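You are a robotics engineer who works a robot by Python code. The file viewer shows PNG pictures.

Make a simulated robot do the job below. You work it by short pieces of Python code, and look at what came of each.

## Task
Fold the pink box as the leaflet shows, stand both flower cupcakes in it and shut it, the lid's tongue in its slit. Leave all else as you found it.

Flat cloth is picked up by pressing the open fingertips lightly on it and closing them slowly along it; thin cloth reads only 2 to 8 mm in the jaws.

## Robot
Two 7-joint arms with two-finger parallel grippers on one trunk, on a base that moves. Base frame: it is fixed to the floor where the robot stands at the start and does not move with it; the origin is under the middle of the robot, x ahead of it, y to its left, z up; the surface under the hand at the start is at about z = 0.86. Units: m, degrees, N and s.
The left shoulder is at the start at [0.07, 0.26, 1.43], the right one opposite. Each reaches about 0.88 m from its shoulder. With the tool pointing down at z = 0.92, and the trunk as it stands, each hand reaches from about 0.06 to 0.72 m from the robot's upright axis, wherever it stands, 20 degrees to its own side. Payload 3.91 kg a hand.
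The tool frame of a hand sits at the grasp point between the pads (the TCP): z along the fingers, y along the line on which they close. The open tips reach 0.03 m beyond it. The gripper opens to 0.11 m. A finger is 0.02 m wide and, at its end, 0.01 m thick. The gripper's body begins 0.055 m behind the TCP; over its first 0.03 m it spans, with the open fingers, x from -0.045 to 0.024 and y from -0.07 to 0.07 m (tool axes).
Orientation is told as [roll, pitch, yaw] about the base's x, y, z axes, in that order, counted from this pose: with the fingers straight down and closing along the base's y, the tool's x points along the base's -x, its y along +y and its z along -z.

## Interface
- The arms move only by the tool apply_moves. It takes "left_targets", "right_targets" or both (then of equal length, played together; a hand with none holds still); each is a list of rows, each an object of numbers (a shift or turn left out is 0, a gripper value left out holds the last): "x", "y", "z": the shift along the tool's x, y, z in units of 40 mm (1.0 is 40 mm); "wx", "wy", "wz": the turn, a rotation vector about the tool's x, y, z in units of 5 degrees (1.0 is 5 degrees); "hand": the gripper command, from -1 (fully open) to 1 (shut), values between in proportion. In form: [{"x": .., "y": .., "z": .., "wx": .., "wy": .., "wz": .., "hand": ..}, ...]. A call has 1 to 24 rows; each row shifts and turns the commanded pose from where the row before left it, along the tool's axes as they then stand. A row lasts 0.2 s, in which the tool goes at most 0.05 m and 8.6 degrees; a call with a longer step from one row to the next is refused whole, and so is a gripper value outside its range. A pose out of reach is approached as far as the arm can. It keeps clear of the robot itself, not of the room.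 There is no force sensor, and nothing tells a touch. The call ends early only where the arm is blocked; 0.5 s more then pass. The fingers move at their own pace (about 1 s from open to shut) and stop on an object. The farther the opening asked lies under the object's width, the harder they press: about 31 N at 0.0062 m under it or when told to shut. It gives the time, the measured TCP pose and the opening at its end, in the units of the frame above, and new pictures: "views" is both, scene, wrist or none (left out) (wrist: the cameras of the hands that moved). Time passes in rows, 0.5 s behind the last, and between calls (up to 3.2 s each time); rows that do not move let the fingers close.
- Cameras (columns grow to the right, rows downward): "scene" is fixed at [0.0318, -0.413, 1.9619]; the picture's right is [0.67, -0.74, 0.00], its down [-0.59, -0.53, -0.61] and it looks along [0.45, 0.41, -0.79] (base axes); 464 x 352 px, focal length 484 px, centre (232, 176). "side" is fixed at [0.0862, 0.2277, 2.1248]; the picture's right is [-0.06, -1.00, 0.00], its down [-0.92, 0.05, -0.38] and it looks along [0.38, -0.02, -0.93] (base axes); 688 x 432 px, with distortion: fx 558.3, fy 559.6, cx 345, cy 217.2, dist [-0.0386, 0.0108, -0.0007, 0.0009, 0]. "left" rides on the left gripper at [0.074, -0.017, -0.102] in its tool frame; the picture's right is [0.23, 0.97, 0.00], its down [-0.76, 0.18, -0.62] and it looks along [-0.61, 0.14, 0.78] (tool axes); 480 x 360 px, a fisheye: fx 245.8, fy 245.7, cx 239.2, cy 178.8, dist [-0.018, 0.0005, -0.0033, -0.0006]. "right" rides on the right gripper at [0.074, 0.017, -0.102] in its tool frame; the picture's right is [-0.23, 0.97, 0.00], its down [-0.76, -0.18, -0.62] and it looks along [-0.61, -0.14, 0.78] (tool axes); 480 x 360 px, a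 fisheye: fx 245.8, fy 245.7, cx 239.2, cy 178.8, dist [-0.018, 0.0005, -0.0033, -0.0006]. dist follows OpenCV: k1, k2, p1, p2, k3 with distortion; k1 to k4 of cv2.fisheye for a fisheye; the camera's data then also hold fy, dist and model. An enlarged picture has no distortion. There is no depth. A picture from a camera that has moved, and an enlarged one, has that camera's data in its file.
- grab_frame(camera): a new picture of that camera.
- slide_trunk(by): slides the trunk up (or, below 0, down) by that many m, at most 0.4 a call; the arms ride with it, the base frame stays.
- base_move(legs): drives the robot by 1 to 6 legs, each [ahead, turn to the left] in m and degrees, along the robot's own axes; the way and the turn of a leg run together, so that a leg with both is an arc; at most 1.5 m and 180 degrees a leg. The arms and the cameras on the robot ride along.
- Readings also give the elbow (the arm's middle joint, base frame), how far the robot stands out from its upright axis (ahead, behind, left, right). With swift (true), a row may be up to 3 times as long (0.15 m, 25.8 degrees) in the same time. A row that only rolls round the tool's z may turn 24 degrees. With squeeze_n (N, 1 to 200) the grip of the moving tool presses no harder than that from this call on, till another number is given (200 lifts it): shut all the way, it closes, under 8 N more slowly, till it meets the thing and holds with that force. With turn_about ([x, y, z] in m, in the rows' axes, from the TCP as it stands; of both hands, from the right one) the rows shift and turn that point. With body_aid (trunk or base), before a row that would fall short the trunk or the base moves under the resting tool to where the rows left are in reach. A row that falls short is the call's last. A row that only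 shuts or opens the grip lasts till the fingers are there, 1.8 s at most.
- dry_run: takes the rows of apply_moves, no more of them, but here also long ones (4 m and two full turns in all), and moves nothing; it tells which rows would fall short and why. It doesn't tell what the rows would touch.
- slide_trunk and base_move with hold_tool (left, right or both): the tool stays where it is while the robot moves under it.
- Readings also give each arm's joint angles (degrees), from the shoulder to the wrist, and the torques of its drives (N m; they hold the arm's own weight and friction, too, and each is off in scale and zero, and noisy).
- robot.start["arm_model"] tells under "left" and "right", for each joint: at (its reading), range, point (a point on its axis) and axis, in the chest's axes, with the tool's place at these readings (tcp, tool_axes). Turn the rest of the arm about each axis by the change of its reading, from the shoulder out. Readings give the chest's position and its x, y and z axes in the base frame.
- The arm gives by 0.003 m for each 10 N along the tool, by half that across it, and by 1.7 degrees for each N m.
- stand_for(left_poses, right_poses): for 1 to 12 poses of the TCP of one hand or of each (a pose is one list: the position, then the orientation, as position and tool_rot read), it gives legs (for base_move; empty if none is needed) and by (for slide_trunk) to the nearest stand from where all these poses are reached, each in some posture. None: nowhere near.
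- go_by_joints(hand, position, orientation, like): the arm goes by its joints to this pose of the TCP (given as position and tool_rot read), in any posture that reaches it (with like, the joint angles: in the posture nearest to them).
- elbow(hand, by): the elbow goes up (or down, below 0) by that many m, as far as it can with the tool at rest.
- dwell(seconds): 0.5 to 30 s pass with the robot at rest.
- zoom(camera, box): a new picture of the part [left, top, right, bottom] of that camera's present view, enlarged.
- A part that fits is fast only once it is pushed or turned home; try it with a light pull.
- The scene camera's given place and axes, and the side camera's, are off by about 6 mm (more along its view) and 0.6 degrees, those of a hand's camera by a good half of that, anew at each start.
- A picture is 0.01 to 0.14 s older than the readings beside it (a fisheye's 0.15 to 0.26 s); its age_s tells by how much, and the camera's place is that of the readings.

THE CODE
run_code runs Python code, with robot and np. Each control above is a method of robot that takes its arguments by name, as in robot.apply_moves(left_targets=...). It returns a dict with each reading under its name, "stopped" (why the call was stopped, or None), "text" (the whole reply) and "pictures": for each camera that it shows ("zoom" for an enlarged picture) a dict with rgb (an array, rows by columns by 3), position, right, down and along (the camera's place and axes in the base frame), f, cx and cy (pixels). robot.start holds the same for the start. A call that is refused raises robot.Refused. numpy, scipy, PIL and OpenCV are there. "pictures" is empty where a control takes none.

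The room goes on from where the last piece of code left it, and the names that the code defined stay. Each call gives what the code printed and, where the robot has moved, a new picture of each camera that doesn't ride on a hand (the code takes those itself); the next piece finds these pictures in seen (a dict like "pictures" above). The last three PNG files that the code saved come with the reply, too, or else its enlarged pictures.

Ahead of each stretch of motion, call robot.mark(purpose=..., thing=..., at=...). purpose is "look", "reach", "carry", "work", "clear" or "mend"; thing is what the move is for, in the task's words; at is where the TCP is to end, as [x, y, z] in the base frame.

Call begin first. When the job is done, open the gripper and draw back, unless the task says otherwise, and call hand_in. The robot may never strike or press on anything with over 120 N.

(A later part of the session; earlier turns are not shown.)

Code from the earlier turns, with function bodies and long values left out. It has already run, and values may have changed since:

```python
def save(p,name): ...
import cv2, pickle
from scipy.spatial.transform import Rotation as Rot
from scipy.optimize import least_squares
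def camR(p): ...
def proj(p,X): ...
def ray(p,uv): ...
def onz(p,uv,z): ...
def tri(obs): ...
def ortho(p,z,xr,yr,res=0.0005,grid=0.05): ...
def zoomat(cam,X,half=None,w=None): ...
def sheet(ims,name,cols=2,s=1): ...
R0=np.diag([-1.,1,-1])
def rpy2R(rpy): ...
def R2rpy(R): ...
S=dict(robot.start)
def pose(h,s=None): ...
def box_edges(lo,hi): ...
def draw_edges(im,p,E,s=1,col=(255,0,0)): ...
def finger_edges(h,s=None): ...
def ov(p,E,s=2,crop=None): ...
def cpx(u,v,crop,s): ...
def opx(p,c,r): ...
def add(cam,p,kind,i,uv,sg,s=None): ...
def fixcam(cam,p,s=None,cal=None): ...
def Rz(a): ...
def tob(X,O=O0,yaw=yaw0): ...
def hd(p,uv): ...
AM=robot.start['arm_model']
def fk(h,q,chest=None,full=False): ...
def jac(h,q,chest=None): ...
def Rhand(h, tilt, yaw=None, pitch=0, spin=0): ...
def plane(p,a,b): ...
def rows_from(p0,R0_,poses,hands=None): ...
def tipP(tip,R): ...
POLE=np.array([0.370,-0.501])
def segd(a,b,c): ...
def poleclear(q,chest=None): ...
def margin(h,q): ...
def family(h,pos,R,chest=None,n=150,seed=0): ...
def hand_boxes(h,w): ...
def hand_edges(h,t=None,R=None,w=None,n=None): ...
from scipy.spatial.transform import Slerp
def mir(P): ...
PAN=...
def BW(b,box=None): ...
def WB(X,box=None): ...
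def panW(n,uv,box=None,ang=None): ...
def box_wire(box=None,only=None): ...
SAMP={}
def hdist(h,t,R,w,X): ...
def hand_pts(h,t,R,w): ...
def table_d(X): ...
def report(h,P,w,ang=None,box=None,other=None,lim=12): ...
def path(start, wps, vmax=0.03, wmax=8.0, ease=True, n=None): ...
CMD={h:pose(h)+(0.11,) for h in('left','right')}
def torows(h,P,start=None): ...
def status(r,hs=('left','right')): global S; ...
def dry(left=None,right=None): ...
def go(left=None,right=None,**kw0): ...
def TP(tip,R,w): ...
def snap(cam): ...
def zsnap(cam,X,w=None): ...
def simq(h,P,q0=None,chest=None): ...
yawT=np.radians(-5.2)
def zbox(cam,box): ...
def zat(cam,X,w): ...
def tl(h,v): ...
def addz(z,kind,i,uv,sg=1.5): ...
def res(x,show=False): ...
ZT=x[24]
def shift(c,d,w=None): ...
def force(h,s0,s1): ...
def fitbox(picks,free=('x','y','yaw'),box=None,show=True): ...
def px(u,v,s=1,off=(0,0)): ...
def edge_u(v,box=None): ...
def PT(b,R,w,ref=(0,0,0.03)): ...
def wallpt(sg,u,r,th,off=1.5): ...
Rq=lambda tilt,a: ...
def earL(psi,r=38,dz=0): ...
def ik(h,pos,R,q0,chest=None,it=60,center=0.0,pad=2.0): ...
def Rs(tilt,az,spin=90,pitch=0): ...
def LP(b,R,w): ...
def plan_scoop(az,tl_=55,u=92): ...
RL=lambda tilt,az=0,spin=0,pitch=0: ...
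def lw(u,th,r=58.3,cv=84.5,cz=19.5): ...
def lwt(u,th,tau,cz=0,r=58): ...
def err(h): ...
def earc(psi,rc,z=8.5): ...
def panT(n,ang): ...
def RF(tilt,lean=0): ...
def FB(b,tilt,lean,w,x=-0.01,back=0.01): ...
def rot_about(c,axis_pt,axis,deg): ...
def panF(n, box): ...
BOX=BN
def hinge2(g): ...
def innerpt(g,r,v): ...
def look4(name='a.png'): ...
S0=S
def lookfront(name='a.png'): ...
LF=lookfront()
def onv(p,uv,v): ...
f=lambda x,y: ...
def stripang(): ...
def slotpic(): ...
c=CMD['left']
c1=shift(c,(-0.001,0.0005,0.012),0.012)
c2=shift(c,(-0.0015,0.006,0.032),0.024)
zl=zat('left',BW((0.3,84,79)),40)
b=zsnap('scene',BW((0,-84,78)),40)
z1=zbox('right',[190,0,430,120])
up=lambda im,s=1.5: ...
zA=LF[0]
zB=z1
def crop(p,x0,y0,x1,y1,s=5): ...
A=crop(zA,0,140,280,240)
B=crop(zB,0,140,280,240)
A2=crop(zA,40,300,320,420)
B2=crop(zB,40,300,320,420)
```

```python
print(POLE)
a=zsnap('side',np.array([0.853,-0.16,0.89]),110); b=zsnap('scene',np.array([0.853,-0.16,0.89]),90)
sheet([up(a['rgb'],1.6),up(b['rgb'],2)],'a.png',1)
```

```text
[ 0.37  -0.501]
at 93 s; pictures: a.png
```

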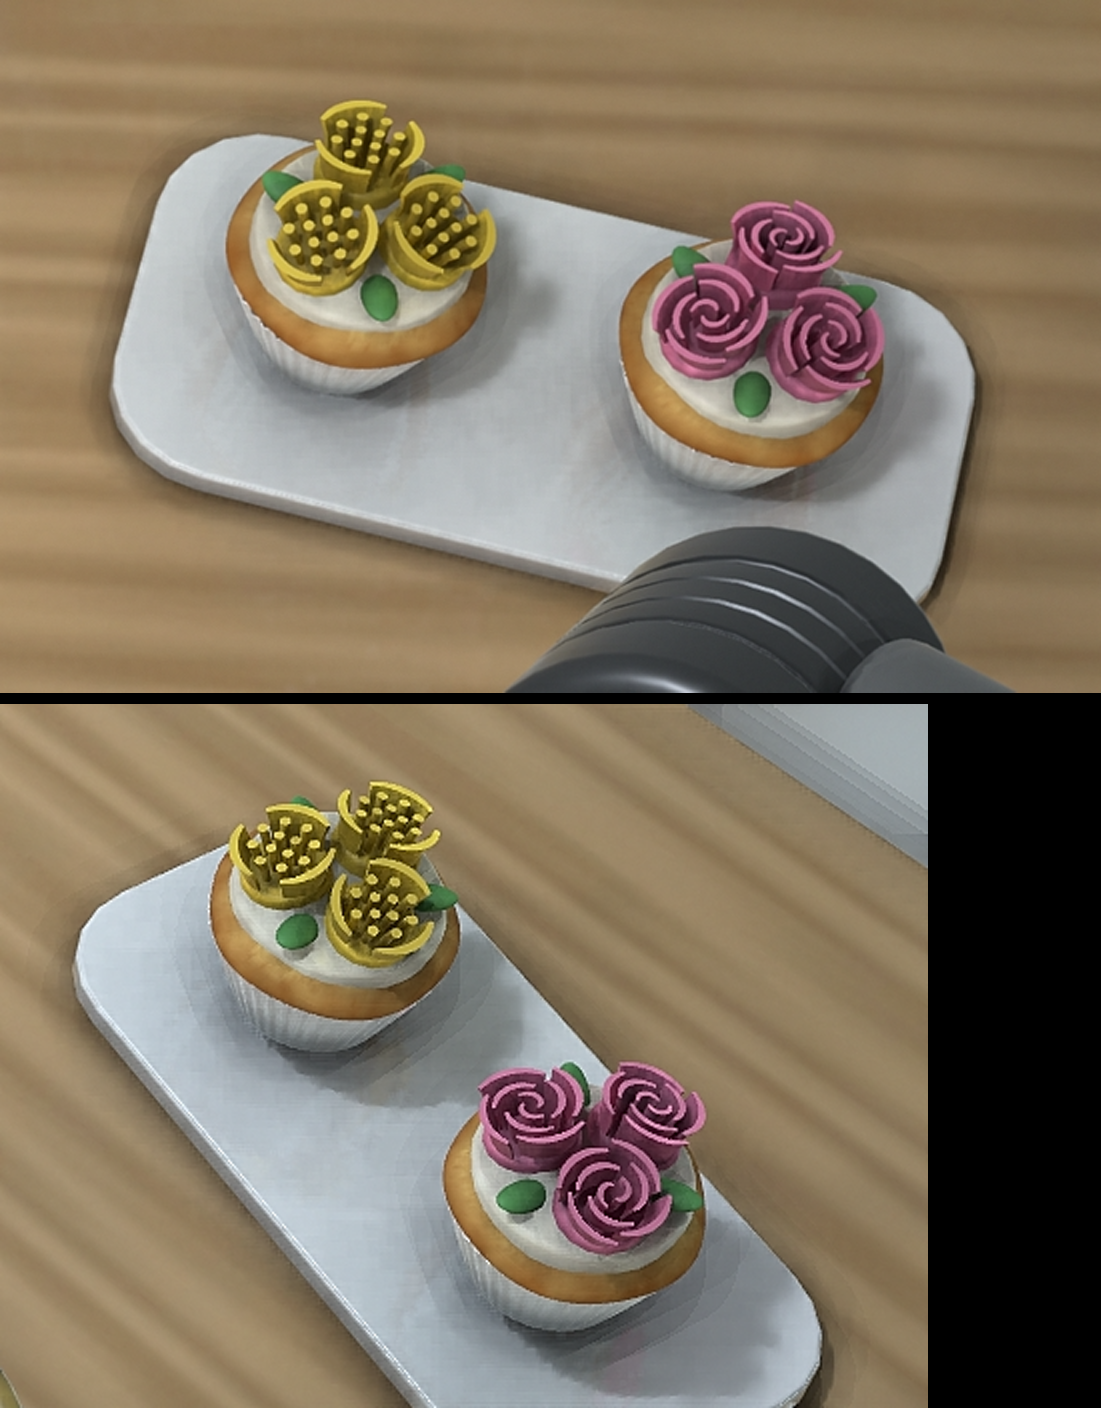

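```python
CA,CB=a,b
fs=lambda p:(np.array(p)+0.5)/1.6-0.5; fc=lambda p:(np.array([p[0],p[1]-704])+0.5)/2-0.5
pts={'yA':((367,145),(388,822)),'yB':((321,229),(282,848)),'yC':((441,224),(378,905)),'pA':((785,237),(654,1100)),'pB':((709,313),(533,1103)),'pC':((833,338),(613,1188)),'yl':((379,297),(297,931)),'pl':((752,393),(521,1196)),'pl2':((860,298),(682,1196))}
T={}
for k,(p,q) in pts.items():
    X,r=tri([(CA,fs(p)),(CB,fc(q))]); T[k]=X; print(k,np.round(X,4),np.round(np.array(r)*1000,1))
def circ(c,r,n=72): 
    t=np.linspace(0,2*np.pi,n+1); return np.c_[c[0]+r*np.cos(t),c[1]+r*np.sin(t),np.full(n+1,c[2])]
def fitcirc(obs,x0):
    def f(x):
        r=[]
        for p,uv in obs:
            X=onz(p,uv,x[2]); r.append((np.hypot(X[0]-x[0],X[1]-x[1])-x[3])*1000)
        return r
    s=least_squares(f,x0); print(np.round(s.x,4),np.round(s.fun,1)); return s.x
yr=fitcirc([(CA,fs(p)) for p in[(226,245),(240,298),(285,345),(350,368),(420,359),(470,323),(488,275),(245,195),(290,152)]]+[(CB,fc(p)) for p in[(209,905),(225,955),(270,997),(345,1018),(410,1003),(450,968),(461,930),(222,862)]],[0.87,-0.11,0.9,0.032])
pr_=fitcirc([(CA,fs(p)) for p in[(619,340),(635,395),(680,442),(750,466),(810,458),(860,420),(883,375),(640,282),(700,245)]]+[(CB,fc(p)) for p in[(443,1180),(460,1235),(510,1280),(585,1303),(650,1288),(693,1250),(706,1210),(462,1130)]],[0.836,-0.207,0.9,0.032])
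yb=fitcirc([(CA,fs(p)) for p in[(285,375),(310,389),(340,394),(370,389),(390,378)]]+[(CB,fc(p)) for p in[(262,1027),(290,1046),(320,1051),(350,1046),(378,1030)]],[0.87,-0.11,0.868,0.022])
pb=fitcirc([(CA,fs(p)) for p in[(665,462),(695,481),(730,489),(760,485),(785,473)]]+[(CB,fc(p)) for p in[(500,1302),(530,1322),(565,1331),(600,1325),(625,1310)]],[0.836,-0.207,0.868,0.022])
```

```text
yA [ 0.8892 -0.1103  0.9254] [0.2 0.2]
yB [ 0.8629 -0.0945  0.9267] [0.7 0.7]
yC [ 0.8615 -0.1247  0.9287] [0.4 0.4]
pA [ 0.8537 -0.2119  0.9283] [0.5 0.5]
pB [ 0.8327 -0.1892  0.9278] [0.4 0.4]
pC [ 0.8224 -0.2186  0.9292] [0.3 0.3]
yl [ 0.8496 -0.1098  0.9157] [0. 0.]
pl [ 0.815  -0.2     0.9163] [0.1 0.1]
pl2 [ 0.8399 -0.2311  0.9191] [0.1 0.1]
[ 0.8721 -0.1101  0.9006  0.034 ] [ 0.1 -0.   0.2  0.4  0.3  0.4 -0.  -0.5  1.3 -0.6 -0.2  0.4  0.2 -0.8 -0.6 -0.  -0.6]
[ 0.8361 -0.2067  0.9011  0.0335] [-0.  -0.5 -0.2  0.  -0.1 -0.6  0.8  0.5  0.8 -0.1  0.7  0.8  0.7 -0.9 -0.9  0.1 -1. ]
[ 0.872  -0.11    0.8696  0.022 ] [-0.   0.4  0.4  0.2 -0.1 -1.1  0.3  0.2 -0.2  0. ]
[ 0.8367 -0.2076  0.8731  0.0236] [ 0.   0.3  0.5  0.2 -0.1 -1.2 -0.1  0.5  0.  -0.2]
at 93 s; pictures: none, as the robot has not moved
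```

```python
CY=np.array([0.8718,-0.1100]); CP=np.array([0.8363,-0.2068])
for k,X in T.items():
    c=CY if k[0]=='y' else CP; d=X[:2]-c; print(k,'r %.1f az %.0f'%(np.linalg.norm(d)*1000,np.degrees(np.arctan2(d[1],d[0]))))
# outer petals
for nm,c,L in [('y',CY,[(CA,fs((322,108))),(CA,fs((355,101))),(CA,fs((387,107))),(CA,fs((423,150))),(CA,fs((494,235))),(CA,fs((483,262))),(CA,fs((440,280))),(CA,fs((272,225))),(CA,fs((276,262))),(CA,fs((305,287))),(CB,fc((230,850))),(CB,fc((438,832))),(CB,fc((400,785)))]),('p',CP,[(CA,fs((654,320))),(CA,fs((665,345))),(CA,fs((700,365))),(CA,fs((883,330))),(CA,fs((868,370))),(CA,fs((830,387))),(CA,fs((790,202))),(CA,fs((830,222))),(CA,fs((732,222))),(CB,fc((704,1115))),(CB,fc((480,1090))),(CB,fc((615,1240)))])]:
    print(nm,[ '%.1f@%.0f'%(np.linalg.norm(onz(p,uv,0.928)[:2]-c)*1000,np.degrees(np.arctan2(*(onz(p,uv,0.928)[:2]-c)[::-1]))) for p,uv in L])
for nm,c,L in [('y',CY,[(CA,fs((263,175))),(CA,fs((466,172))),(CA,fs((381,321)))]),('p',CP,[(CA,fs((673,248))),(CA,fs((877,290))),(CA,fs((752,417)))])]:
    print('leaf',nm,[ '%.1f@%.0f'%(np.linalg.norm(onz(p,uv,0.918)[:2]-c)*1000,np.degrees(np.arctan2(*(onz(p,uv,0.918)[:2]-c)[::-1]))) for p,uv in L])
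def dc(im,p,C,s,col):
    uv=(proj(p,C)+0.5)*s-0.5; cv2.polylines(im,[np.round(uv*8).astype(np.int32)],False,col,1,cv2.LINE_AA,3)
ims=[]
for cam,c in(('side',CY),('side',CP),('scene',CY),('scene',CP)):
    p=zsnap(cam,np.r_[c,0.9],60 if cam=='side' else 45); s=700/p['rgb'].shape[1]; im=up(p['rgb'],s)
    dc(im,p,circ(np.r_[c,0.900],0.0335),s,(255,0,0)); dc(im,p,circ(np.r_[c,0.8685],0.022),s,(0,0,255)); ims.append(im)
sheet(ims,'a.png',2)
```

```text
yA r 17.4 az -1
yB r 17.9 az 120
yC r 17.9 az -125
pA r 18.1 az -16
pB r 18.0 az 101
pC r 18.2 az -140
yl r 22.2 az 179
pl r 22.3 az 162
pl2 r 24.6 az -82
y ['29.3@21', '29.0@4', '27.3@-13', '18.9@-46', '31.1@-116', '32.1@-131', '28.8@-154', '28.8@104', '33.6@123', '34.0@140', '32.5@129', '25.0@-31', '28.8@7']
p ['32.5@100', '33.1@113', '29.7@130', '27.8@-115', '30.3@-140', '29.0@-162', '28.5@-16', '26.9@-39', '23.6@19', '28.2@-37', '31.1@106', '33.1@-142']
leaf y ['29.6@60', '29.4@-65', '30.8@177']
leaf p ['30.0@43', '30.1@-78', '30.3@164']
at 93 s; pictures: a.png
```

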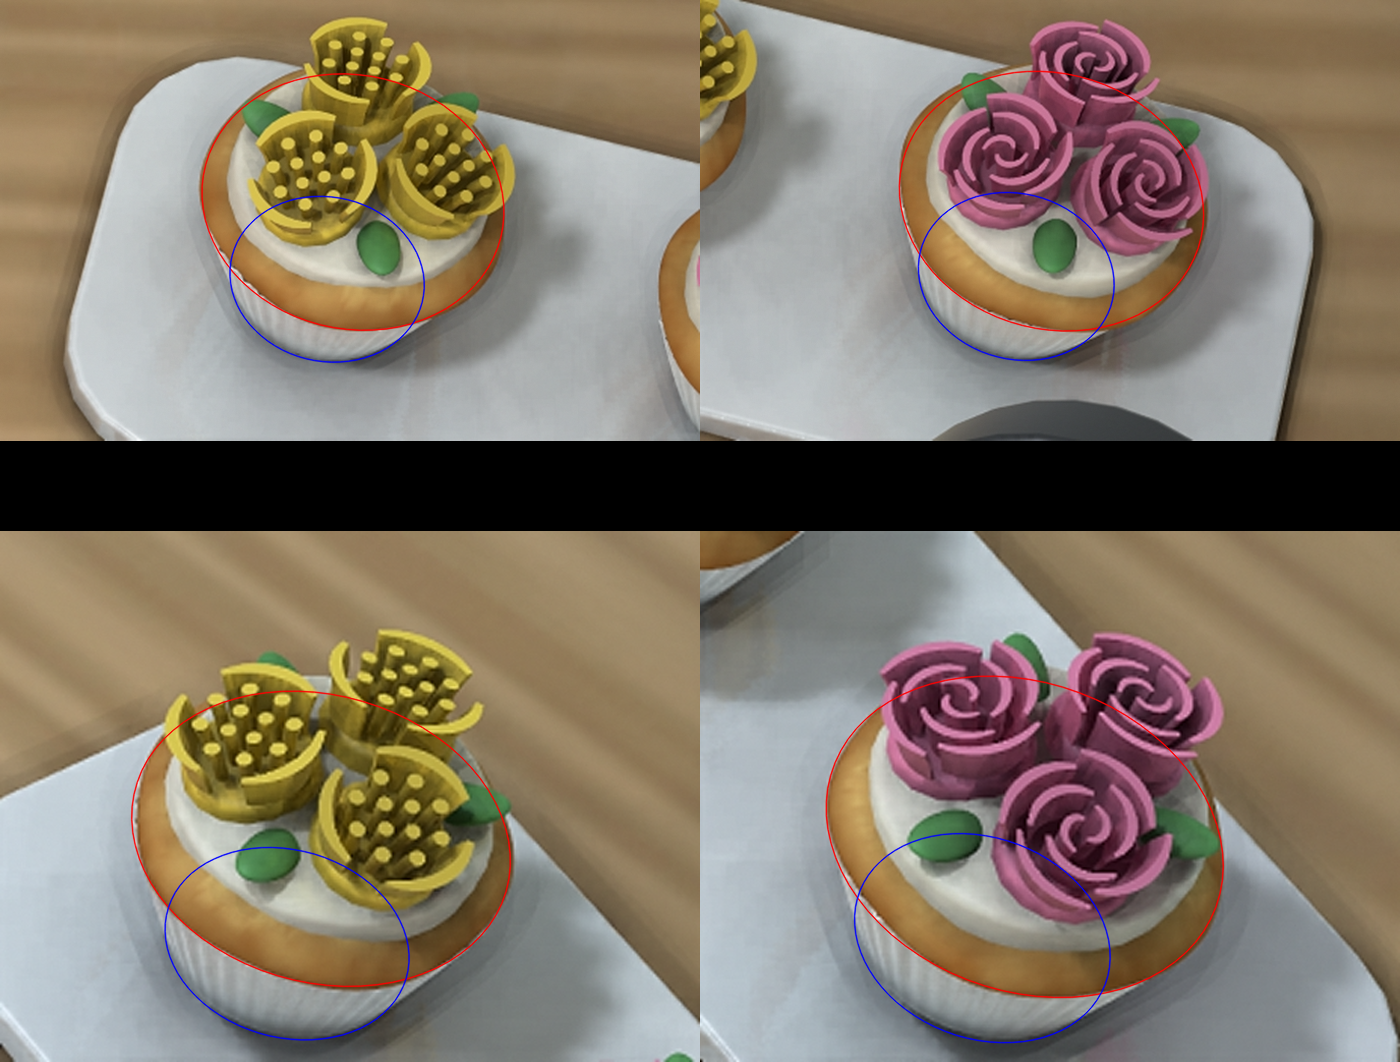

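```python
def chestT(chest):
    if chest is None: return np.array(S['chest position']),np.array(S['chest axes']).T
    if isinstance(chest,tuple): return chest
    return np.array(chest),np.eye(3)
def fk(h,q,chest=None,full=False):
    m=AM[h]; C,RC=chestT(chest)
    R=np.eye(3); t=np.zeros(3); pts=[]; axs=[]
    for i in range(7):
        p=np.array(m['point'][i]); a=np.array(m['axis'][i]); a=a/np.linalg.norm(a)
        pts.append(RC@(R@p+t)+C); axs.append(RC@R@a)
        Ri=Rot.from_rotvec(a*np.radians(q[i]-m['at'][i])).as_matrix()
        t=R@(p-Ri@p)+t; R=R@Ri
    pos=RC@(R@np.array(m['tcp'])+t)+C; Rt=RC@R@np.array(m['tool_axes']).T
    return (pos,Rt,np.array(pts),np.array(axs)) if full else (pos,Rt)
def stand(x,y,hd,dz): return (np.array([x,y,1.4294-dz]),Rz(np.radians(hd)))
def Rlid(phi,box=None,psi=0):
    box=box or BOX; Rb=box.get('R',Rz(box['yaw'])); a=np.radians(phi)
    x=np.array([np.cos(a),0,np.sin(a)]); z=np.array([0,-1.,0]); return Rb@np.c_[x,np.cross(z,x),z]@Rot.from_euler('y',psi,degrees=True).as_matrix()
def lidpose(tB,phi,box=None,s=96,vt=69,w=0.0,psi=0):
    a=np.radians(tB); b=np.radians(phi)
    H=np.array([107.2+79.7*np.cos(a),0,-0.75+79.7*np.sin(a)]); tip=H+s*np.array([np.cos(b),0,np.sin(b)])+[0,vt,0]
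    return TP(BW(tip,box),Rlid(phi,box,psi),w)
B2=dict(O=np.array([0.51,0.045,ZT]),yaw=0.0,ang=dict(BOX['ang']))
for st in [(0,0,0,0),(0.11,0,0,0.2),(0.115,0.012,12,0.2)]:
    print('stand',st)
    for tB,phi in[(65,65),(90,180)]:
        p=lidpose(tB,phi,B2); F=family('left',p[0],p[1],stand(*st),n=60)
        print(' ',tB,phi,np.round(p[0],3))
        for q in F: print('    ',np.round(q).astype(int),np.round(fk('left',q,stand(*st),True)[2][3],2))
```

```text
stand (0, 0, 0, 0)
  65 65 [0.691 0.144 1.02 ]
  90 180 [0.521 0.144 0.941]
     [ 40  17 -96  24  41  81 168] [0.3  0.34 1.14]
     [ 42  22 -96  35  24  76 153] [0.31 0.37 1.16]
     [ 48   8 -94   4 -45  95  92] [0.35 0.28 1.17]
     [ 47  15 -86  19 -44  85  94] [0.34 0.33 1.18]
     [ 43  23 -85  37 -19  76 117] [0.32 0.38 1.17]
     [  47    1   79    9   46 -105  -89] [0.35 0.3  1.17]
     [  38    4   98    4  -45 -101   -7] [0.3  0.32 1.13]
     [  41   -4  106   21  -43 -113   -9] [0.31 0.27 1.14]
stand (0.11, 0, 0, 0.2)
  65 65 [0.691 0.144 1.02 ]
     [  87   33 -144   75   64   41  -52] [0.51 0.45 1.19]
     [  84   38 -132   78   49   46  -60] [0.49 0.47 1.18]
     [ 66  44 -87  83  -4  51 -89] [0.45 0.5  1.11]
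     [ 60  43 -73  82 -19  51 -98] [0.44 0.5  1.09]
     [  55   41  -60   81  -34   49 -107] [0.44 0.49 1.07]
     [  51   38  -49   79  -48   46 -114] [0.44 0.47 1.05]
     [  47   31  -32   74  -68   39 -125] [0.44 0.44 1.02]
     [  46   25  -19   69  -82   30 -133] [0.45 0.41 1.01]
  90 180 [0.521 0.144 0.941]
     [  65   55 -116  109   18   37  145] [0.39 0.55 1.12]
     [ 50  57 -90 109   0  38 140] [0.36 0.56 1.08]
     [ 38  56 -70 109 -14  37 135] [0.33 0.56 1.05]
     [ 27  52 -53 108 -28  36 131] [0.31 0.54 1.01]
     [ 20  47 -37 108 -42  35 127] [0.3  0.52 0.98]
     [ 13  30  -8 104 -74  27 119] [0.28 0.45 0.91]
stand (0.115, 0.012, 12, 0.2)
  65 65 [0.691 0.144 1.02 ]
     [  81   12 -144   51   75   42  -33] [0.47 0.42 1.15]
     [  81   16 -132   59   59   49  -45] [0.46 0.44 1.15]
     [  78   22 -115   66   33   55  -63] [0.45 0.47 1.14]
     [  73   24 -100   69    8   57  -80] [0.44 0.48 1.12]
     [ 68  24 -81  68 -21  56 -99] [0.43 0.47 1.1 ]
     [  65   22  -72   66  -36   54 -110] [0.43 0.46 1.09]
     [  63   19  -61   61  -52   51 -121] [0.43 0.45 1.07]
     [  61   16  -51   55  -68   46 -132] [0.44 0.43 1.07]
  90 180 [0.521 0.144 0.941]
     [  69   38 -116  100   17   39  150] [0.37 0.55 1.1 ]
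     [  62   40 -102  101    3   40  145] [0.35 0.55 1.08]
     [ 53  40 -86 100 -13  39 138] [0.32 0.55 1.05]
     [ 45  39 -70 100 -28  38 133] [0.31 0.54 1.01]
     [ 35  34 -51  98 -47  35 125] [0.29 0.51 0.97]
     [ 30  28 -37  96 -62  31 120] [0.28 0.48 0.94]
     [ 26  21 -23  94 -77  25 115] [0.28 0.44 0.92]
at 93 s; pictures: none, as the robot has not moved
```

```python
ps=snap('side'); pc=snap('scene')
zs=zsnap('side',np.array([0.8,0.37,1.0]),260); zc=zsnap('scene',np.array([0.8,0.33,1.0]),240)
sheet([up(zs['rgb'],1.6),up(zc['rgb'],2)],'a.png',1)
```

```text
at 93 s; pictures: a.png
```

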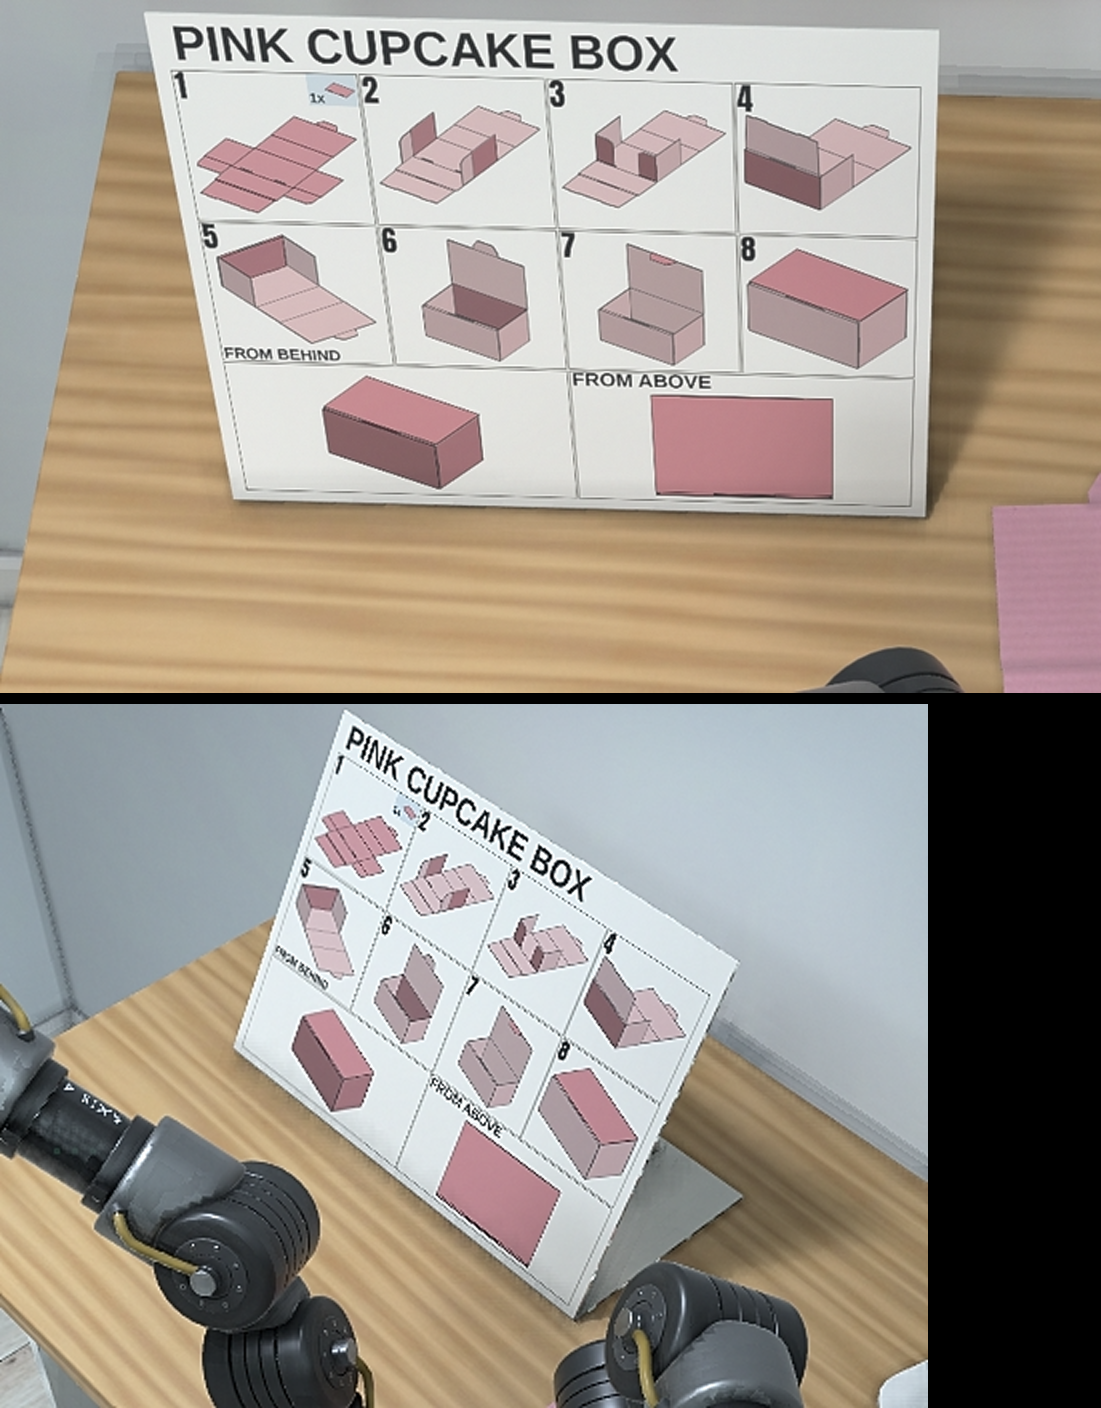

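```python
LE=[]
for p,q in [((145,12),(345,710)),((937,31),(738,963)),((925,516),(575,1320)),((234,498),(233,1048))]:
    X,r=tri([(zs,fs(p)),(zc,fc(q))]); LE.append(X); print(np.round(X,3),np.round(np.array(r)*1000,1))
LE=np.array(LE)
LEP=np.array([LE[3]*(1-a)*(1-b)+LE[2]*a*(1-b)+LE[0]*(1-a)*b+LE[1]*a*b for a in np.linspace(0,1,22) for b in np.linspace(0,1,16)])
def Rlid(phi,box=None,psi=0):   # camera toward the hinge
    box=box or BOX; Rb=box.get('R',Rz(box['yaw'])); a=np.radians(phi)
    x=-np.array([np.cos(a),0,np.sin(a)]); z=np.array([0,-1.,0]); return Rb@np.c_[x,np.cross(z,x),z]@Rot.from_euler('y',psi,degrees=True).as_matrix()
def Rv(camaz,tilt=0):  # right hand, camera at azimuth camaz, leaning toward the camera by tilt
    return Rz(np.radians(camaz-180))@Rot.from_euler('y',-tilt,degrees=True).as_matrix()@R0
print(R0, Rv(-90,20))
tR,RR=CMD['right'][0],CMD['right'][1]
Rb=Rz(BOX['yaw']); PINCH=(Rb.T@(tR-BOX['O']),Rb.T@RR)
def pinchpose(box,w=0.0):
    Rb=box.get('R',Rz(box['yaw'])); return (box['O']+Rb@PINCH[0],Rb@PINCH[1],w)
def mkbox(x,y,z=0,yaw=0,beta=0):
    b=dict(O=np.array([x,y,ZT+z]),yaw=np.radians(yaw),ang=dict(BOX['ang']))
    if beta: b['R']=Rz(b['yaw'])@Rot.from_euler('y',-beta,degrees=True).as_matrix(); b['rp']=[0,-beta]
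    return b
BP=mkbox(0.44,0.045,0.03,0,18); B2=mkbox(0.51,0.045)
def margin(Q,h='right'):
    rg=np.array(AM[h]['range']); return np.round(np.minimum(Q-rg[:,0],rg[:,1]-Q).min(0)).astype(int)
def simhold(h,p,q,s0,s1,n=8):
    Q=[]
    for a in np.linspace(0,1,n+1)[1:]:
        q,e=ik(h,p[0],p[1],q,stand(*(np.array(s0)*(1-a)+np.array(s1)*a))); Q.append(q)
        if e>1e-3: print('  hold miss',round(e,4))
    return np.array(Q)
def simp(h,P,q,ch):
    Q=[];em=0
    for p in P:
        q,e=ik(h,p[0],p[1],q,ch); Q.append(q); em=max(em,e)
    return np.array(Q),em
def scan(st):
    ch=stand(*st); print('STAND',st)
    q=simq('right',path(CMD['right'],[pinchpose(BP)]))[-1]
    Q=simhold('right',pinchpose(BP),q,(0,0,0,0),(0,0,0,st[3])); Q=np.vstack([Q,simhold('right',pinchpose(BP),Q[-1],(0,0,0,st[3]),st)]); q=Q[-1]
    print('  held',np.round(q).astype(int),'pole %.3f'%poleclear(q,ch))
    cur=pinchpose(BP)
    for nm,p in [('set',pinchpose(B2)),('tongue',TP(BW((107,0,200),B2),Rv(-90,15),0.04)),('yel',TP(np.r_[CY,0.89],Rv(-122),0.09)),('putL',TP(BW((60,40,22),B2),Rv(-100),0.07)),('pink',TP(np.r_[CP,0.89],Rv(-78),0.09)),('putR',TP(BW((60,-40,22),B2),Rv(-90),0.07)),('guide',TP(BW((-12,0,88),B2),Rv(-90,25),0.0))]:
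        Q,e=simp('right',path(cur,[p],vmax=0.045),q,ch); q=Q[-1]; cur=p
        print('  %-6s'%nm,np.round(q).astype(int),'e %.3f'%e,'pole %.3f'%min(poleclear(x,ch) for x in Q),'marg',margin(Q).min(),'elbow',np.round(fk('right',q,ch,True)[2][3],2))
    p=lidpose(0,0,BP); q,e=ik('left',p[0],p[1],[65,25,-80,68,-20,55,110],ch); print('  Lgrasp',np.round(p[0],3),np.round(q).astype(int),'e %.3f'%e); cur=p
    for tB,phi in[(65,65),(90,90),(90,180)]:
        p=lidpose(tB,phi,B2); Q,e=simp('left',path(cur,[p],vmax=0.045),q,ch); q=Q[-1]; cur=p; print('  L',tB,phi,np.round(q).astype(int),'e %.3f'%e)
for st in [(0.11,0.008,8,0.2),(0.115,0.014,14,0.2),(0.115,0.014,14,0.27)]: scan(st)
```

```text
[0.936 0.57  1.126] [0.3 0.3]
[0.9   0.152 1.123] [0.4 0.4]
[0.752 0.165 0.862] [0.1 0.1]
[0.787 0.584 0.865] [0.5 0.5]
[[-1.  0.  0.]
 [ 0.  1.  0.]
 [ 0.  0. -1.]] [[ 0.     -1.     -0.    ]
 [-0.9397 -0.      0.342 ]
 [-0.342   0.     -0.9397]]
STAND (0.11, 0.008, 8, 0.2)
  hold miss 0.0131
  hold miss 0.0239
  hold miss 0.0338
  hold miss 0.0427
  hold miss 0.0505
  hold miss 0.0571
  hold miss 0.0625
  hold miss 0.0667
  hold miss 0.0789
  hold miss 0.0908
  hold miss 0.1025
  hold miss 0.114
  hold miss 0.1253
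  hold miss 0.1362
  hold miss 0.1469
  hold miss 0.1572
  held [ 82  35 -82 126 -82 -19 170] pole 0.179
  set    [ 89  20 -95  98 -82  -2 170] e 0.140 pole 0.192 marg 2 elbow [ 0.59 -0.29  1.22]
  tongue [106  16 -90 101 -76  15  97] e 0.043 pole 0.232 marg 2 elbow [ 0.58 -0.27  1.33]
  yel    [  97    2 -145   40  -46   47   96] e 0.039 pole 0.240 marg 2 elbow [ 0.59 -0.18  1.25]
  putL   [ 103   -6 -121   95  -57   10  119] e 0.016 pole 0.274 marg 2 elbow [ 0.57 -0.12  1.3 ]
  pink   [  99   12 -145   47  -51   40   41] e 0.000 pole 0.250 marg 2 elbow [ 0.59 -0.25  1.26]
  putR   [ 101    7 -117  107  -62    3  106] e 0.000 pole 0.237 marg 6 elbow [ 0.59 -0.2   1.29]
  guide  [ 101   19 -107  130  -50  -12  115] e 0.000 pole 0.234 marg 14 elbow [ 0.59 -0.28  1.29]
  Lgrasp [0.709 0.144 0.978] [ 65  25 -79  60 -25  60 120] e 0.000
  L 65 65 [ 69  31 -86  73 -10  55  88] e 0.000
  L 90 90 [ 69  41 -91  94  -3  44  66] e 0.000
  L 90 180 [  67   44 -114  103   15   39  -32] e 0.000
STAND (0.115, 0.014, 14, 0.2)
  hold miss 0.0131
  hold miss 0.0239
  hold miss 0.0338
  hold miss 0.0427
  hold miss 0.0505
  hold miss 0.0571
  hold miss 0.0625
  hold miss 0.0667
  hold miss 0.0814
  hold miss 0.0956
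  hold miss 0.1095
  hold miss 0.1228
  hold miss 0.1356
  hold miss 0.1477
  hold miss 0.1591
  hold miss 0.1695
  held [ 74  48 -75 135 -82 -23 170] pole 0.175
  set    [ 87  31 -93 105 -82  -3 170] e 0.153 pole 0.192 marg 2 elbow [ 0.62 -0.3   1.21]
  tongue [106  25 -89 111 -77  13 103] e 0.060 pole 0.240 marg 2 elbow [ 0.61 -0.27  1.33]
  yel    [  89    3 -143   18  -67   49   72] e 0.000 pole 0.249 marg 4 elbow [ 0.61 -0.13  1.2 ]
  putL   [ 71 -21  -2   4 -82 -96  38] e 0.139 pole 0.300 marg 2 elbow [ 0.55 -0.01  1.15]
  pink   [ 80  19 -25   4 -82 -62 -23] e 0.139 pole 0.268 marg 2 elbow [ 0.62 -0.24  1.19]
  putR   [  70  -13    9    4  -82 -106   20] e 0.180 pole 0.271 marg 2 elbow [ 0.57 -0.06  1.13]
  guide  [  72  -14   36    4  -82 -109   11] e 0.265 pole 0.306 marg 2 elbow [ 0.58 -0.06  1.14]
  Lgrasp [0.709 0.144 0.978] [ 67  14 -84  51 -26  65 119] e 0.000
  L 65 65 [ 71  21 -89  66 -10  58  88] e 0.000
  L 90 90 [ 72  32 -94  89  -2  46  68] e 0.000
  L 90 180 [  71   34 -119   98   20   40  -28] e 0.000
STAND (0.115, 0.014, 14, 0.27)
  hold miss 0.017
  hold miss 0.031
  hold miss 0.0431
  hold miss 0.0532
  hold miss 0.0613
  hold miss 0.0671
  hold miss 0.0705
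  hold miss 0.0716
  hold miss 0.0866
  hold miss 0.1014
  hold miss 0.1158
  hold miss 0.13
  hold miss 0.1439
  hold miss 0.1573
  hold miss 0.1704
  hold miss 0.183
  held [102  44 -87 129 -82   2 170] pole 0.190
  set    [101  30 -98 105 -82  10 170] e 0.165 pole 0.204 marg 2 elbow [ 0.61 -0.3   1.22]
  tongue [115  25 -90 107 -78  23 102] e 0.069 pole 0.242 marg 2 elbow [ 0.59 -0.27  1.31]
  yel    [  97    4 -142   22  -73   50   69] e 0.000 pole 0.249 marg 4 elbow [ 0.62 -0.14  1.18]
  putL   [ 98   7 -97 104 -82   6 121] e 0.000 pole 0.269 marg 2 elbow [ 0.61 -0.14  1.21]
  pink   [ 102   29 -118   55  -77   22   28] e 0.000 pole 0.237 marg 2 elbow [ 0.61 -0.29  1.22]
  putR   [ 99  19 -98 118 -82   5 113] e 0.000 pole 0.229 marg 2 elbow [ 0.62 -0.22  1.21]
  guide  [ 99  28 -85 140 -70  -4 128] e 0.000 pole 0.248 marg 4 elbow [ 0.62 -0.28  1.22]
  Lgrasp [0.709 0.144 0.978] [ 71  18 -78  61 -29  58 125] e 0.000
  L 65 65 [ 75  24 -85  73 -13  54  93] e 0.000
  L 90 90 [ 76  34 -88  95  -6  43  73] e 0.000
  L 90 180 [  74   39 -110  107   11   35  -25] e 0.000
at 93 s; pictures: none, as the robot has not moved
```

```python
def best(h,p,ch,seeds):
    rg=np.array(AM[h]['range'],float); out=[]
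    for s in seeds:
        q,e=ik(h,p[0],p[1],s,ch,it=40,center=0.15)
        q,e=ik(h,p[0],p[1],q,ch,it=20)
        if e<1e-3: out.append((np.minimum(q-rg[:,0],rg[:,1]-q).min(),q))
    return max(out,key=lambda t:t[0]) if out else (None,None)
seedsR=[[80,5,-120,50,-55,40,70],[70,10,-80,70,-70,-20,90]]
for st in [(0.115,0.005,5,0.15),(0.115,0.014,14,0.10),(0.115,0.014,14,0.15),(0.115,0.014,14,0.2),(0.115,0.02,22,0.10),(0.115,0.02,22,0.15),(0.115,0.025,30,0.10)]:
    ch=stand(*st); print('STAND',st)
    for nm,c,az,tl_ in [('yel',CY,-122,0),('yel',CY,-122,15),('yel',CY,-122,25),('yel',CY,-182,15),('yel',CY,-182,25),('pink',CP,-138,15)]:
        R=Rv(az,tl_); p=(np.r_[c,0.900]-0.02*R[:,2],R,0.09)
        m,q=best('right',p,ch,seedsR); print('   ',nm,az,tl_,None if m is None else (round(m),np.round(q).astype(int)))
```

```text
STAND (0.115, 0.005, 5, 0.15)
    yel -122 0 None
    yel -122 15 (14, array([  85,    1, -133,   23,  -45,   40,   82]))
    yel -122 25 (31, array([  81,   13, -100,   35,  -53,   16,   64]))
    yel -182 15 (19, array([ 72,   3, -42,  21, -63, -52,  87]))
    yel -182 25 (21, array([ 74,  12, -77,  47, -63, -32, 120]))
    pink -138 15 (22, array([ 83,  25, -99,  52, -62,   4,  82]))
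STAND (0.115, 0.014, 14, 0.1)
    yel -122 0 None
    yel -122 15 (26, array([  78,   21, -101,   37,  -58,   12,   65]))
    yel -122 25 (34, array([ 74,  31, -92,  51, -50,   6,  66]))
    yel -182 15 (18, array([ 73,  21, -82,  43, -66, -20, 122]))
    yel -182 25 (23, array([ 66,  27, -74,  60, -61, -36, 124]))
    pink -138 15 (26, array([ 75,  41, -94,  63, -58,  -2,  83]))
STAND (0.115, 0.014, 14, 0.15)
    yel -122 0 None
    yel -122 15 (23, array([  83,   25, -102,   46,  -61,   11,   70]))
    yel -122 25 (30, array([ 79,  34, -93,  58, -54,   6,  70]))
    yel -182 15 (13, array([ 79,  23, -88,  50, -71, -16, 130]))
    yel -182 25 (17, array([ 73,  29, -79,  65, -67, -33, 133]))
    pink -138 15 (23, array([ 82,  43, -97,  68, -61,   0,  88]))
STAND (0.115, 0.014, 14, 0.2)
    yel -122 0 (5, array([  92,    6, -142,   29,  -61,   45,   79]))
    yel -122 15 (20, array([  89,   27, -104,   51,  -64,   13,   74]))
    yel -122 25 (27, array([ 85,  36, -95,  62, -57,   7,  74]))
    yel -182 15 (11, array([ 86,  24, -94,  55, -73, -10, 136]))
    yel -182 25 (13, array([ 81,  30, -86,  69, -71, -27, 140]))
    pink -138 15 (20, array([  89,   44, -100,   72,  -64,    2,   91]))
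STAND (0.115, 0.02, 22, 0.1)
    yel -122 0 (17, array([  81,   22, -115,   30,  -67,   19,   68]))
    yel -122 15 (27, array([ 76,  39, -96,  56, -57,   4,  71]))
    yel -122 25 (36, array([ 71,  47, -90,  65, -48,   2,  70]))
    yel -182 15 (17, array([ 71,  37, -83,  60, -67, -21, 132]))
    yel -182 25 (22, array([ 64,  41, -74,  72, -62, -36, 132]))
    pink -138 15 (28, array([ 72,  55, -92,  73, -56,  -4,  86]))
STAND (0.115, 0.02, 22, 0.15)
    yel -122 0 (13, array([  87,   26, -114,   40,  -71,   17,   72]))
    yel -122 15 (23, array([ 82,  42, -99,  62, -61,   5,  76]))
    yel -122 25 (31, array([ 77,  49, -91,  70, -53,   2,  74]))
    yel -182 15 (13, array([ 79,  39, -89,  66, -71, -17, 139]))
    yel -182 25 (16, array([ 72,  43, -81,  77, -68, -32, 141]))
    pink -138 15 (23, array([ 80,  58, -95,  78, -61,  -3,  90]))
STAND (0.115, 0.025, 30, 0.1)
    yel -122 0 (16, array([  80,   42, -106,   51,  -68,    8,   74]))
    yel -122 15 (28, array([ 73,  55, -93,  68, -56,   1,  75]))
    yel -122 25 (39, array([ 66,  61, -88,  75, -45,   1,  73]))
    yel -182 15 (18, array([ 68,  51, -83,  72, -66, -21, 138]))
    yel -182 25 (23, array([ 60,  55, -75,  82, -61, -35, 139]))
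    pink -138 15 (31, array([ 67,  69, -90,  81, -53,  -5,  88]))
at 93 s; pictures: none, as the robot has not moved
```

```python
print(np.degrees(yawT))
def mkbox(x,y,z=0,yaw=0,beta=0,roll=0,**ang):
    b=dict(O=np.array([x,y,ZT+z]),yaw=np.radians(yaw),ang=dict(BOX['ang'],**ang))
    b['R']=Rz(b['yaw'])@Rot.from_euler('xy',[roll,-beta],degrees=True).as_matrix(); b['rp']=[roll,-beta]
    return b
def leafd(h,p,q=None,ch=None):
    d=hdist(h,p[0],p[1],p[2],LEP).min()
    if q is not None:
        P=fk(h,q,ch,True)[2]; X=np.vstack([np.linspace(P[i],P[i+1],6) for i in (3,4,5)])
        d=min(d,(np.linalg.norm(X[:,None]-LEP[None],axis=2).min()-0.06)*1000)
    return d
def armtable(h,p,q,ch=None):
    P=fk(h,q,ch,True)[2]; X=np.vstack([np.linspace(P[i],P[i+1],6) for i in (3,4,5)])
    return min(table_d(X).min()-60,table_d(hand_pts(h,p[0],p[1],p[2])).min())
qL0=np.array(S['left_joint angles']); qR0=np.array(S['right_joint angles'])
def evalP(b,tB=0,phi=0,show=True):
    pr=pinchpose(b); Q,e=simp('right',path(CMD['right'],[pr],vmax=0.03),qR0,None); qr=Q[-1]
    p=lidpose(tB,phi,b,w=0.03); ql,el=ik('left',p[0],p[1],[60,20,-85,45,-20,65,110],None)
    low=table_d(np.vstack([panW(n,PAN[n][3],b) for n in PAN])).min()
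    print('R',np.round(qr).astype(int),'%.3f'%e,'pole %.2f'%poleclear(qr),'| L',np.round(p[0],3),np.round(ql).astype(int),'%.3f'%el,'leaf %.0f tab %.0f'%(leafd('left',p,ql),armtable('left',p,ql)),'low %.0f'%low)
for a in [(0.45,0.03,0.01,15,25),(0.44,0.03,0.02,15,25),(0.43,0.03,0.02,20,22),(0.43,0.02,0.025,20,25),(0.42,0.02,0.03,20,20),(0.44,0.02,0.02,20,22,10),(0.45,0.02,0.025,15,22,12),(0.46,0.02,0.025,15,22,15)]:
    print(a,end=' '); evalP(mkbox(*a))
for a in [(0.49,0.03,0,12),(0.50,0.03,0,15),(0.48,0.035,0,12)]:
    for tB,phi in[(76,78),(50,95),(45,90)]:
        print(a,tB,phi,end=' '); evalP(mkbox(*a),tB,phi)
```

```text
-5.2
(0.45, 0.03, 0.01, 15, 25) R [ 57  15 -84  94 -64 -56 134] 0.000 pole 0.17 | L [0.672 0.192 0.99 ] [ 50  19 -81  21   0  76 117] 0.027 leaf 94 tab 68 low 10
(0.44, 0.03, 0.02, 15, 25) R [ 57  15 -82  97 -70 -57 139] 0.000 pole 0.17 | L [0.662 0.192 1.   ] [ 50  19 -81  21   0  76 117] 0.013 leaf 107 tab 78 low 20
(0.43, 0.03, 0.02, 20, 22) R [ 57  14 -82  94 -69 -52 133] 0.000 pole 0.18 | L [0.643 0.213 0.987] [ 47  20 -74  20 -10  75 109] 0.000 leaf 124 tab 65 low 20
(0.43, 0.02, 0.025, 20, 25) R [ 57  17 -82  99 -68 -55 133] 0.000 pole 0.16 | L [0.637 0.201 1.005] [ 45  27 -71  39 -11  63 106] 0.000 leaf 137 tab 83 low 25
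(0.42, 0.02, 0.03, 20, 20) R [ 58  14 -80  96 -75 -50 137] 0.000 pole 0.18 | L [0.636 0.204 0.988] [ 46  23 -72  29 -12  69 109] 0.000 leaf 130 tab 66 low 30
(0.44, 0.02, 0.02, 20, 22, 10) R [ 54  22 -79  92 -53 -40 114] 0.000 pole 0.13 | L [0.647 0.199 1.003] [ 46  32 -71  49 -14  47 110] 0.000 leaf 126 tab 91 low 6
(0.45, 0.02, 0.025, 15, 22, 12) R [ 54  23 -78  92 -52 -40 116] 0.000 pole 0.12 | L [0.671 0.18  1.011] [ 53  25 -78  38 -16  54 110] 0.000 leaf 109 tab 102 low 8
(0.46, 0.02, 0.025, 15, 22, 15) R [ 53  24 -77  89 -49 -35 112] 0.000 pole 0.12 | L [0.68  0.178 1.016] [ 54  26 -78  41 -18  49 111] 0.000 leaf 103 tab 110 low 4
(0.49, 0.03, 0, 12) 76 78 R [ 65  -6 -82  33 -69 -23 110] 0.000 pole 0.29 | L [0.613 0.157 1.032] [ 49  30 -86  51   8  60  70] 0.000 leaf 159 tab 76 low 0
(0.49, 0.03, 0, 12) 50 95 R [ 65  -6 -82  33 -69 -23 110] 0.000 pole 0.29 | L [0.616 0.158 1.018] [ 49  27 -89  44  16  63  59] 0.000 leaf 150 tab 57 low 0
(0.49, 0.03, 0, 12) 45 90 R [ 65  -6 -82  33 -69 -23 110] 0.000 pole 0.29 | L [0.629 0.161 1.013] [ 49  23 -87  36  14  68  63] 0.000 leaf 136 tab 55 low 0
(0.5, 0.03, 0, 15) 76 78 R [ 66 -12 -84  18 -66 -18 100] 0.000 pole 0.32 | L [0.616 0.164 1.032] [ 48  32 -84  53   8  56  70] 0.000 leaf 160 tab 76 low 0
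(0.5, 0.03, 0, 15) 50 95 R [ 66 -12 -84  18 -66 -18 100] 0.000 pole 0.32 | L [0.619 0.164 1.018] [ 48  29 -88  47  16  60  58] 0.000 leaf 151 tab 57 low 0
(0.5, 0.03, 0, 15) 45 90 R [ 66 -12 -84  18 -66 -18 100] 0.000 pole 0.32 | L [0.632 0.168 1.013] [ 48  25 -86  39  14  64  63] 0.000 leaf 137 tab 55 low 0
(0.48, 0.035, 0, 12) 76 78 R [ 64  -5 -81  37 -70 -25 113] 0.000 pole 0.29 | L [0.603 0.162 1.032] [ 48  32 -86  55   8  58  69] 0.000 leaf 168 tab 76 low 0
(0.48, 0.035, 0, 12) 50 95 R [ 64  -5 -81  37 -70 -25 113] 0.000 pole 0.29 | L [0.606 0.163 1.018] [ 48  29 -89  48  16  61  58] 0.000 leaf 159 tab 57 low 0
(0.48, 0.035, 0, 12) 45 90 R [ 64  -5 -81  37 -70 -25 113] 0.000 pole 0.29 | L [0.619 0.166 1.013] [ 48  26 -88  41  14  66  62] 0.000 leaf 145 tab 55 low 0
at 93 s; pictures: none, as the robot has not moved
```

```python
def boxfromR(p,ang=None):
    Rb=p[1]@PINCH[1].T; O=p[0]-Rb@PINCH[0]; e=Rot.from_matrix(Rb).as_euler('xyz',degrees=True)
    return dict(O=O,yaw=np.radians(e[2]),R=Rb,rp=[e[0],e[1]],ang=dict(ang or BOX['ang']))
BP=mkbox(0.435,0.025,0.022,20,23,4)
cL,cR=CMD['left'],CMD['right']
pre=lidpose(0,0,BP,vt=87+22,w=0.034)
upL=shift(cL,(0,0.025,0.07),0.028)
mid=((upL[0]+pre[0])/2+np.array([-0.02,0.04,0.035]),Slerp([0,1],Rot.from_matrix([upL[1],pre[1]]))(0.5).as_matrix(),0.032)
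PL=path(cL,[upL,mid,pre],vmax=0.035,wmax=7.5)
n=len(PL); k0=3
PR=[cR]*k0+path(cR,[pinchpose(mkbox(0.452,0.040,0.010,4,8,1)),pinchpose(BP)],n=n-k0-2); PR+= [PR[-1]]*2
print(n)
QL,e=simp('left',PL,qL0,None); QR,e2=simp('right',PR,qR0,None); print(e,e2)
for i in range(n):
    b=boxfromR(PR[i]); allp=np.vstack([panW(k,SAMP[k],b) for k in PAN])
    print(i,np.round(QL[i]).astype(int),np.round(QR[i]).astype(int),'pole %.2f'%poleclear(QR[i]),'box/table %.0f leaf %.0f'%(table_d(allp).min(),np.linalg.norm(allp[::7,None]-LEP[None],axis=2).min()*1000),'Lleaf %.0f'%leafd('left',PL[i],QL[i]),report('left',PL[i][:2],PL[i][2],None,b,other=('right',)+PR[i],lim=25))
dry(left=PL,right=PR)
```

```text
17
8.152221879708433e-06 2.5068513848522375e-06
0 [  68   25 -108   93  -40   -9   59] [ 60   2 -77  56 -77 -34 137] pole 0.25 box/table 0 leaf 40 Lleaf 266 eL:f+mid 11.9; front:f-mid 10.8; strip:f-mid 10.1; inner:f+tip 10.8; other 70
1 [  72   28 -107   98  -43   -9   62] [ 60   2 -77  56 -77 -34 137] pole 0.25 box/table 0 leaf 40 Lleaf 281 eL:f+tip 15.9; front:f-tip 12.9; strip:f+tip 12.2; inner:f+tip 12.4; other 80
2 [  73   31 -106  101  -43   -7   63] [ 60   2 -77  56 -77 -34 137] pole 0.25 box/table 0 leaf 40 Lleaf 288 inner:f+tip 24.6; other 86
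3 [  72   35 -104  101  -41   -1   64] [ 60   3 -77  59 -77 -35 138] pole 0.25 box/table 2 leaf 38 Lleaf 287 other 95
4 [  71   39 -102   99  -39    5   65] [ 59   4 -77  64 -77 -38 140] pole 0.24 box/table 5 leaf 35 Lleaf 285 other 109
5 [  69   43 -100   97  -37   12   66] [ 59   6 -77  69 -77 -40 141] pole 0.23 box/table 8 leaf 38 Lleaf 280 other 125
6 [ 68  45 -99  93 -35  19  68] [ 59   7 -78  73 -77 -41 141] pole 0.22 box/table 9 leaf 45 Lleaf 272 other 138
7 [ 66  47 -97  89 -33  25  70] [ 58   9 -78  77 -76 -43 140] pole 0.21 box/table 11 leaf 57 Lleaf 262 other 151
8 [ 64  47 -95  85 -31  31  73] [ 58  10 -78  81 -74 -44 139] pole 0.20 box/table 13 leaf 70 Lleaf 251 other 161
9 [ 61  47 -92  80 -29  36  77] [ 58  12 -78  84 -73 -45 137] pole 0.19 box/table 14 leaf 76 Lleaf 241 other 167
10 [ 58  47 -89  76 -26  41  81] [ 57  13 -79  87 -71 -46 135] pole 0.18 box/table 15 leaf 82 Lleaf 229 other 175
11 [ 55  46 -86  71 -24  45  85] [ 57  15 -79  90 -69 -47 132] pole 0.18 box/table 16 leaf 89 Lleaf 217 other 187
12 [ 52  44 -82  66 -22  49  90] [ 57  16 -80  92 -66 -48 129] pole 0.17 box/table 17 leaf 99 Lleaf 203 other 198
13 [ 49  42 -78  60 -20  53  94] [ 56  17 -81  94 -62 -48 126] pole 0.16 box/table 17 leaf 109 Lleaf 189 other 211
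14 [ 47  38 -74  54 -19  56  98] [ 56  18 -81  95 -61 -49 124] pole 0.15 box/table 16 leaf 113 Lleaf 172 other 224
15 [ 45  34 -70  46 -18  59 102] [ 56  18 -81  95 -61 -49 124] pole 0.15 box/table 16 leaf 113 Lleaf 153 other 236
16 [ 45  32 -68  42 -18  61 104] [ 56  18 -81  95 -61 -49 124] pole 0.15 box/table 16 leaf 113 Lleaf 144 other 241
at 93 s; pictures: scene, side
```

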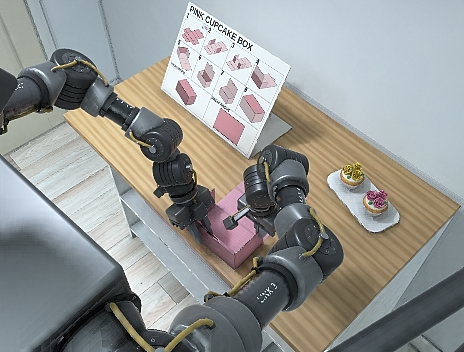

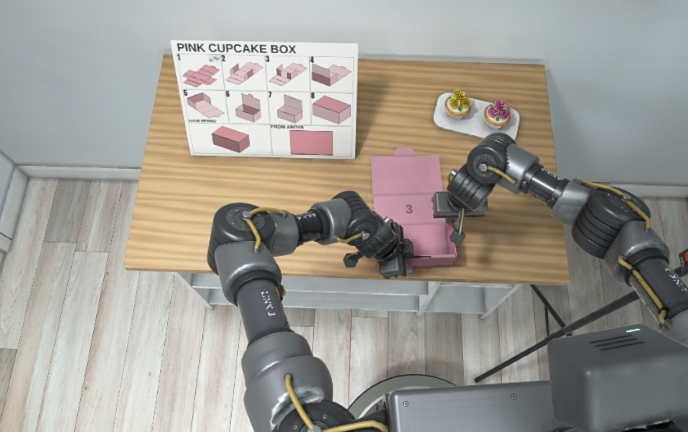

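```python
robot.mark(purpose='reach',thing='lid of the pink box',at=[float(v) for v in pre[0]])
go(left=PL+[PL[-1]],right=PR+[PR[-1]])
BOXN=boxfromR(pose('right')); print(BOXN)
pl=snap('left'); pr=snap('right'); zs=zsnap('side',BW((150,0,0),BOXN),230); zc=zsnap('scene',BW((150,0,0),BOXN),190)
E=box_wire(BOXN)
sheet([ov(zs,E,1),ov(zc,E,1),ov(pl,E,1),ov(pr,E,1)],'a.png',2)
```

```text
left tip [0.6399 0.2153 1.0004] err mm [-0.2 -0.1 -0. ] deg [-0.1 -0.   0.2] w 0.0338 q [44.1, 32.5, -66.1, 42.9, -20.8, 59.7, 101.5] tq [18.95, 6.85, 5.94, 3.26, 0.64, 0.82, -0.02] 
right tip [ 0.5319 -0.0366  0.964 ] err mm [-0.1 -0.4  0.6] deg [0.1 0.1 0.1] w 0.0009 q [55.8, 18.2, -79.5, 95.6, -62.1, -48.6, 124.3] tq [17.86, -0.95, 7.27, 4.0, 0.68, -0.03, -0.06] pole 0.152
{'O': array([0.4347, 0.0247, 0.8844]), 'yaw': np.float64(0.3491626341711493), 'R': array([[ 0.8653, -0.3676, -0.3408],
       [ 0.315 ,  0.9276, -0.2007],
       [ 0.3899,  0.0663,  0.9185]]), 'rp': [np.float64(4.127364015517184), np.float64(-22.947639038548324)], 'ang': {'sR': 89.5, 'eR': 90, 'sL': 90, 'eL': 90, 'front': 90, 'strip': 90, 'inner': 90}}
at 97 s; pictures: scene, side, a.png
```

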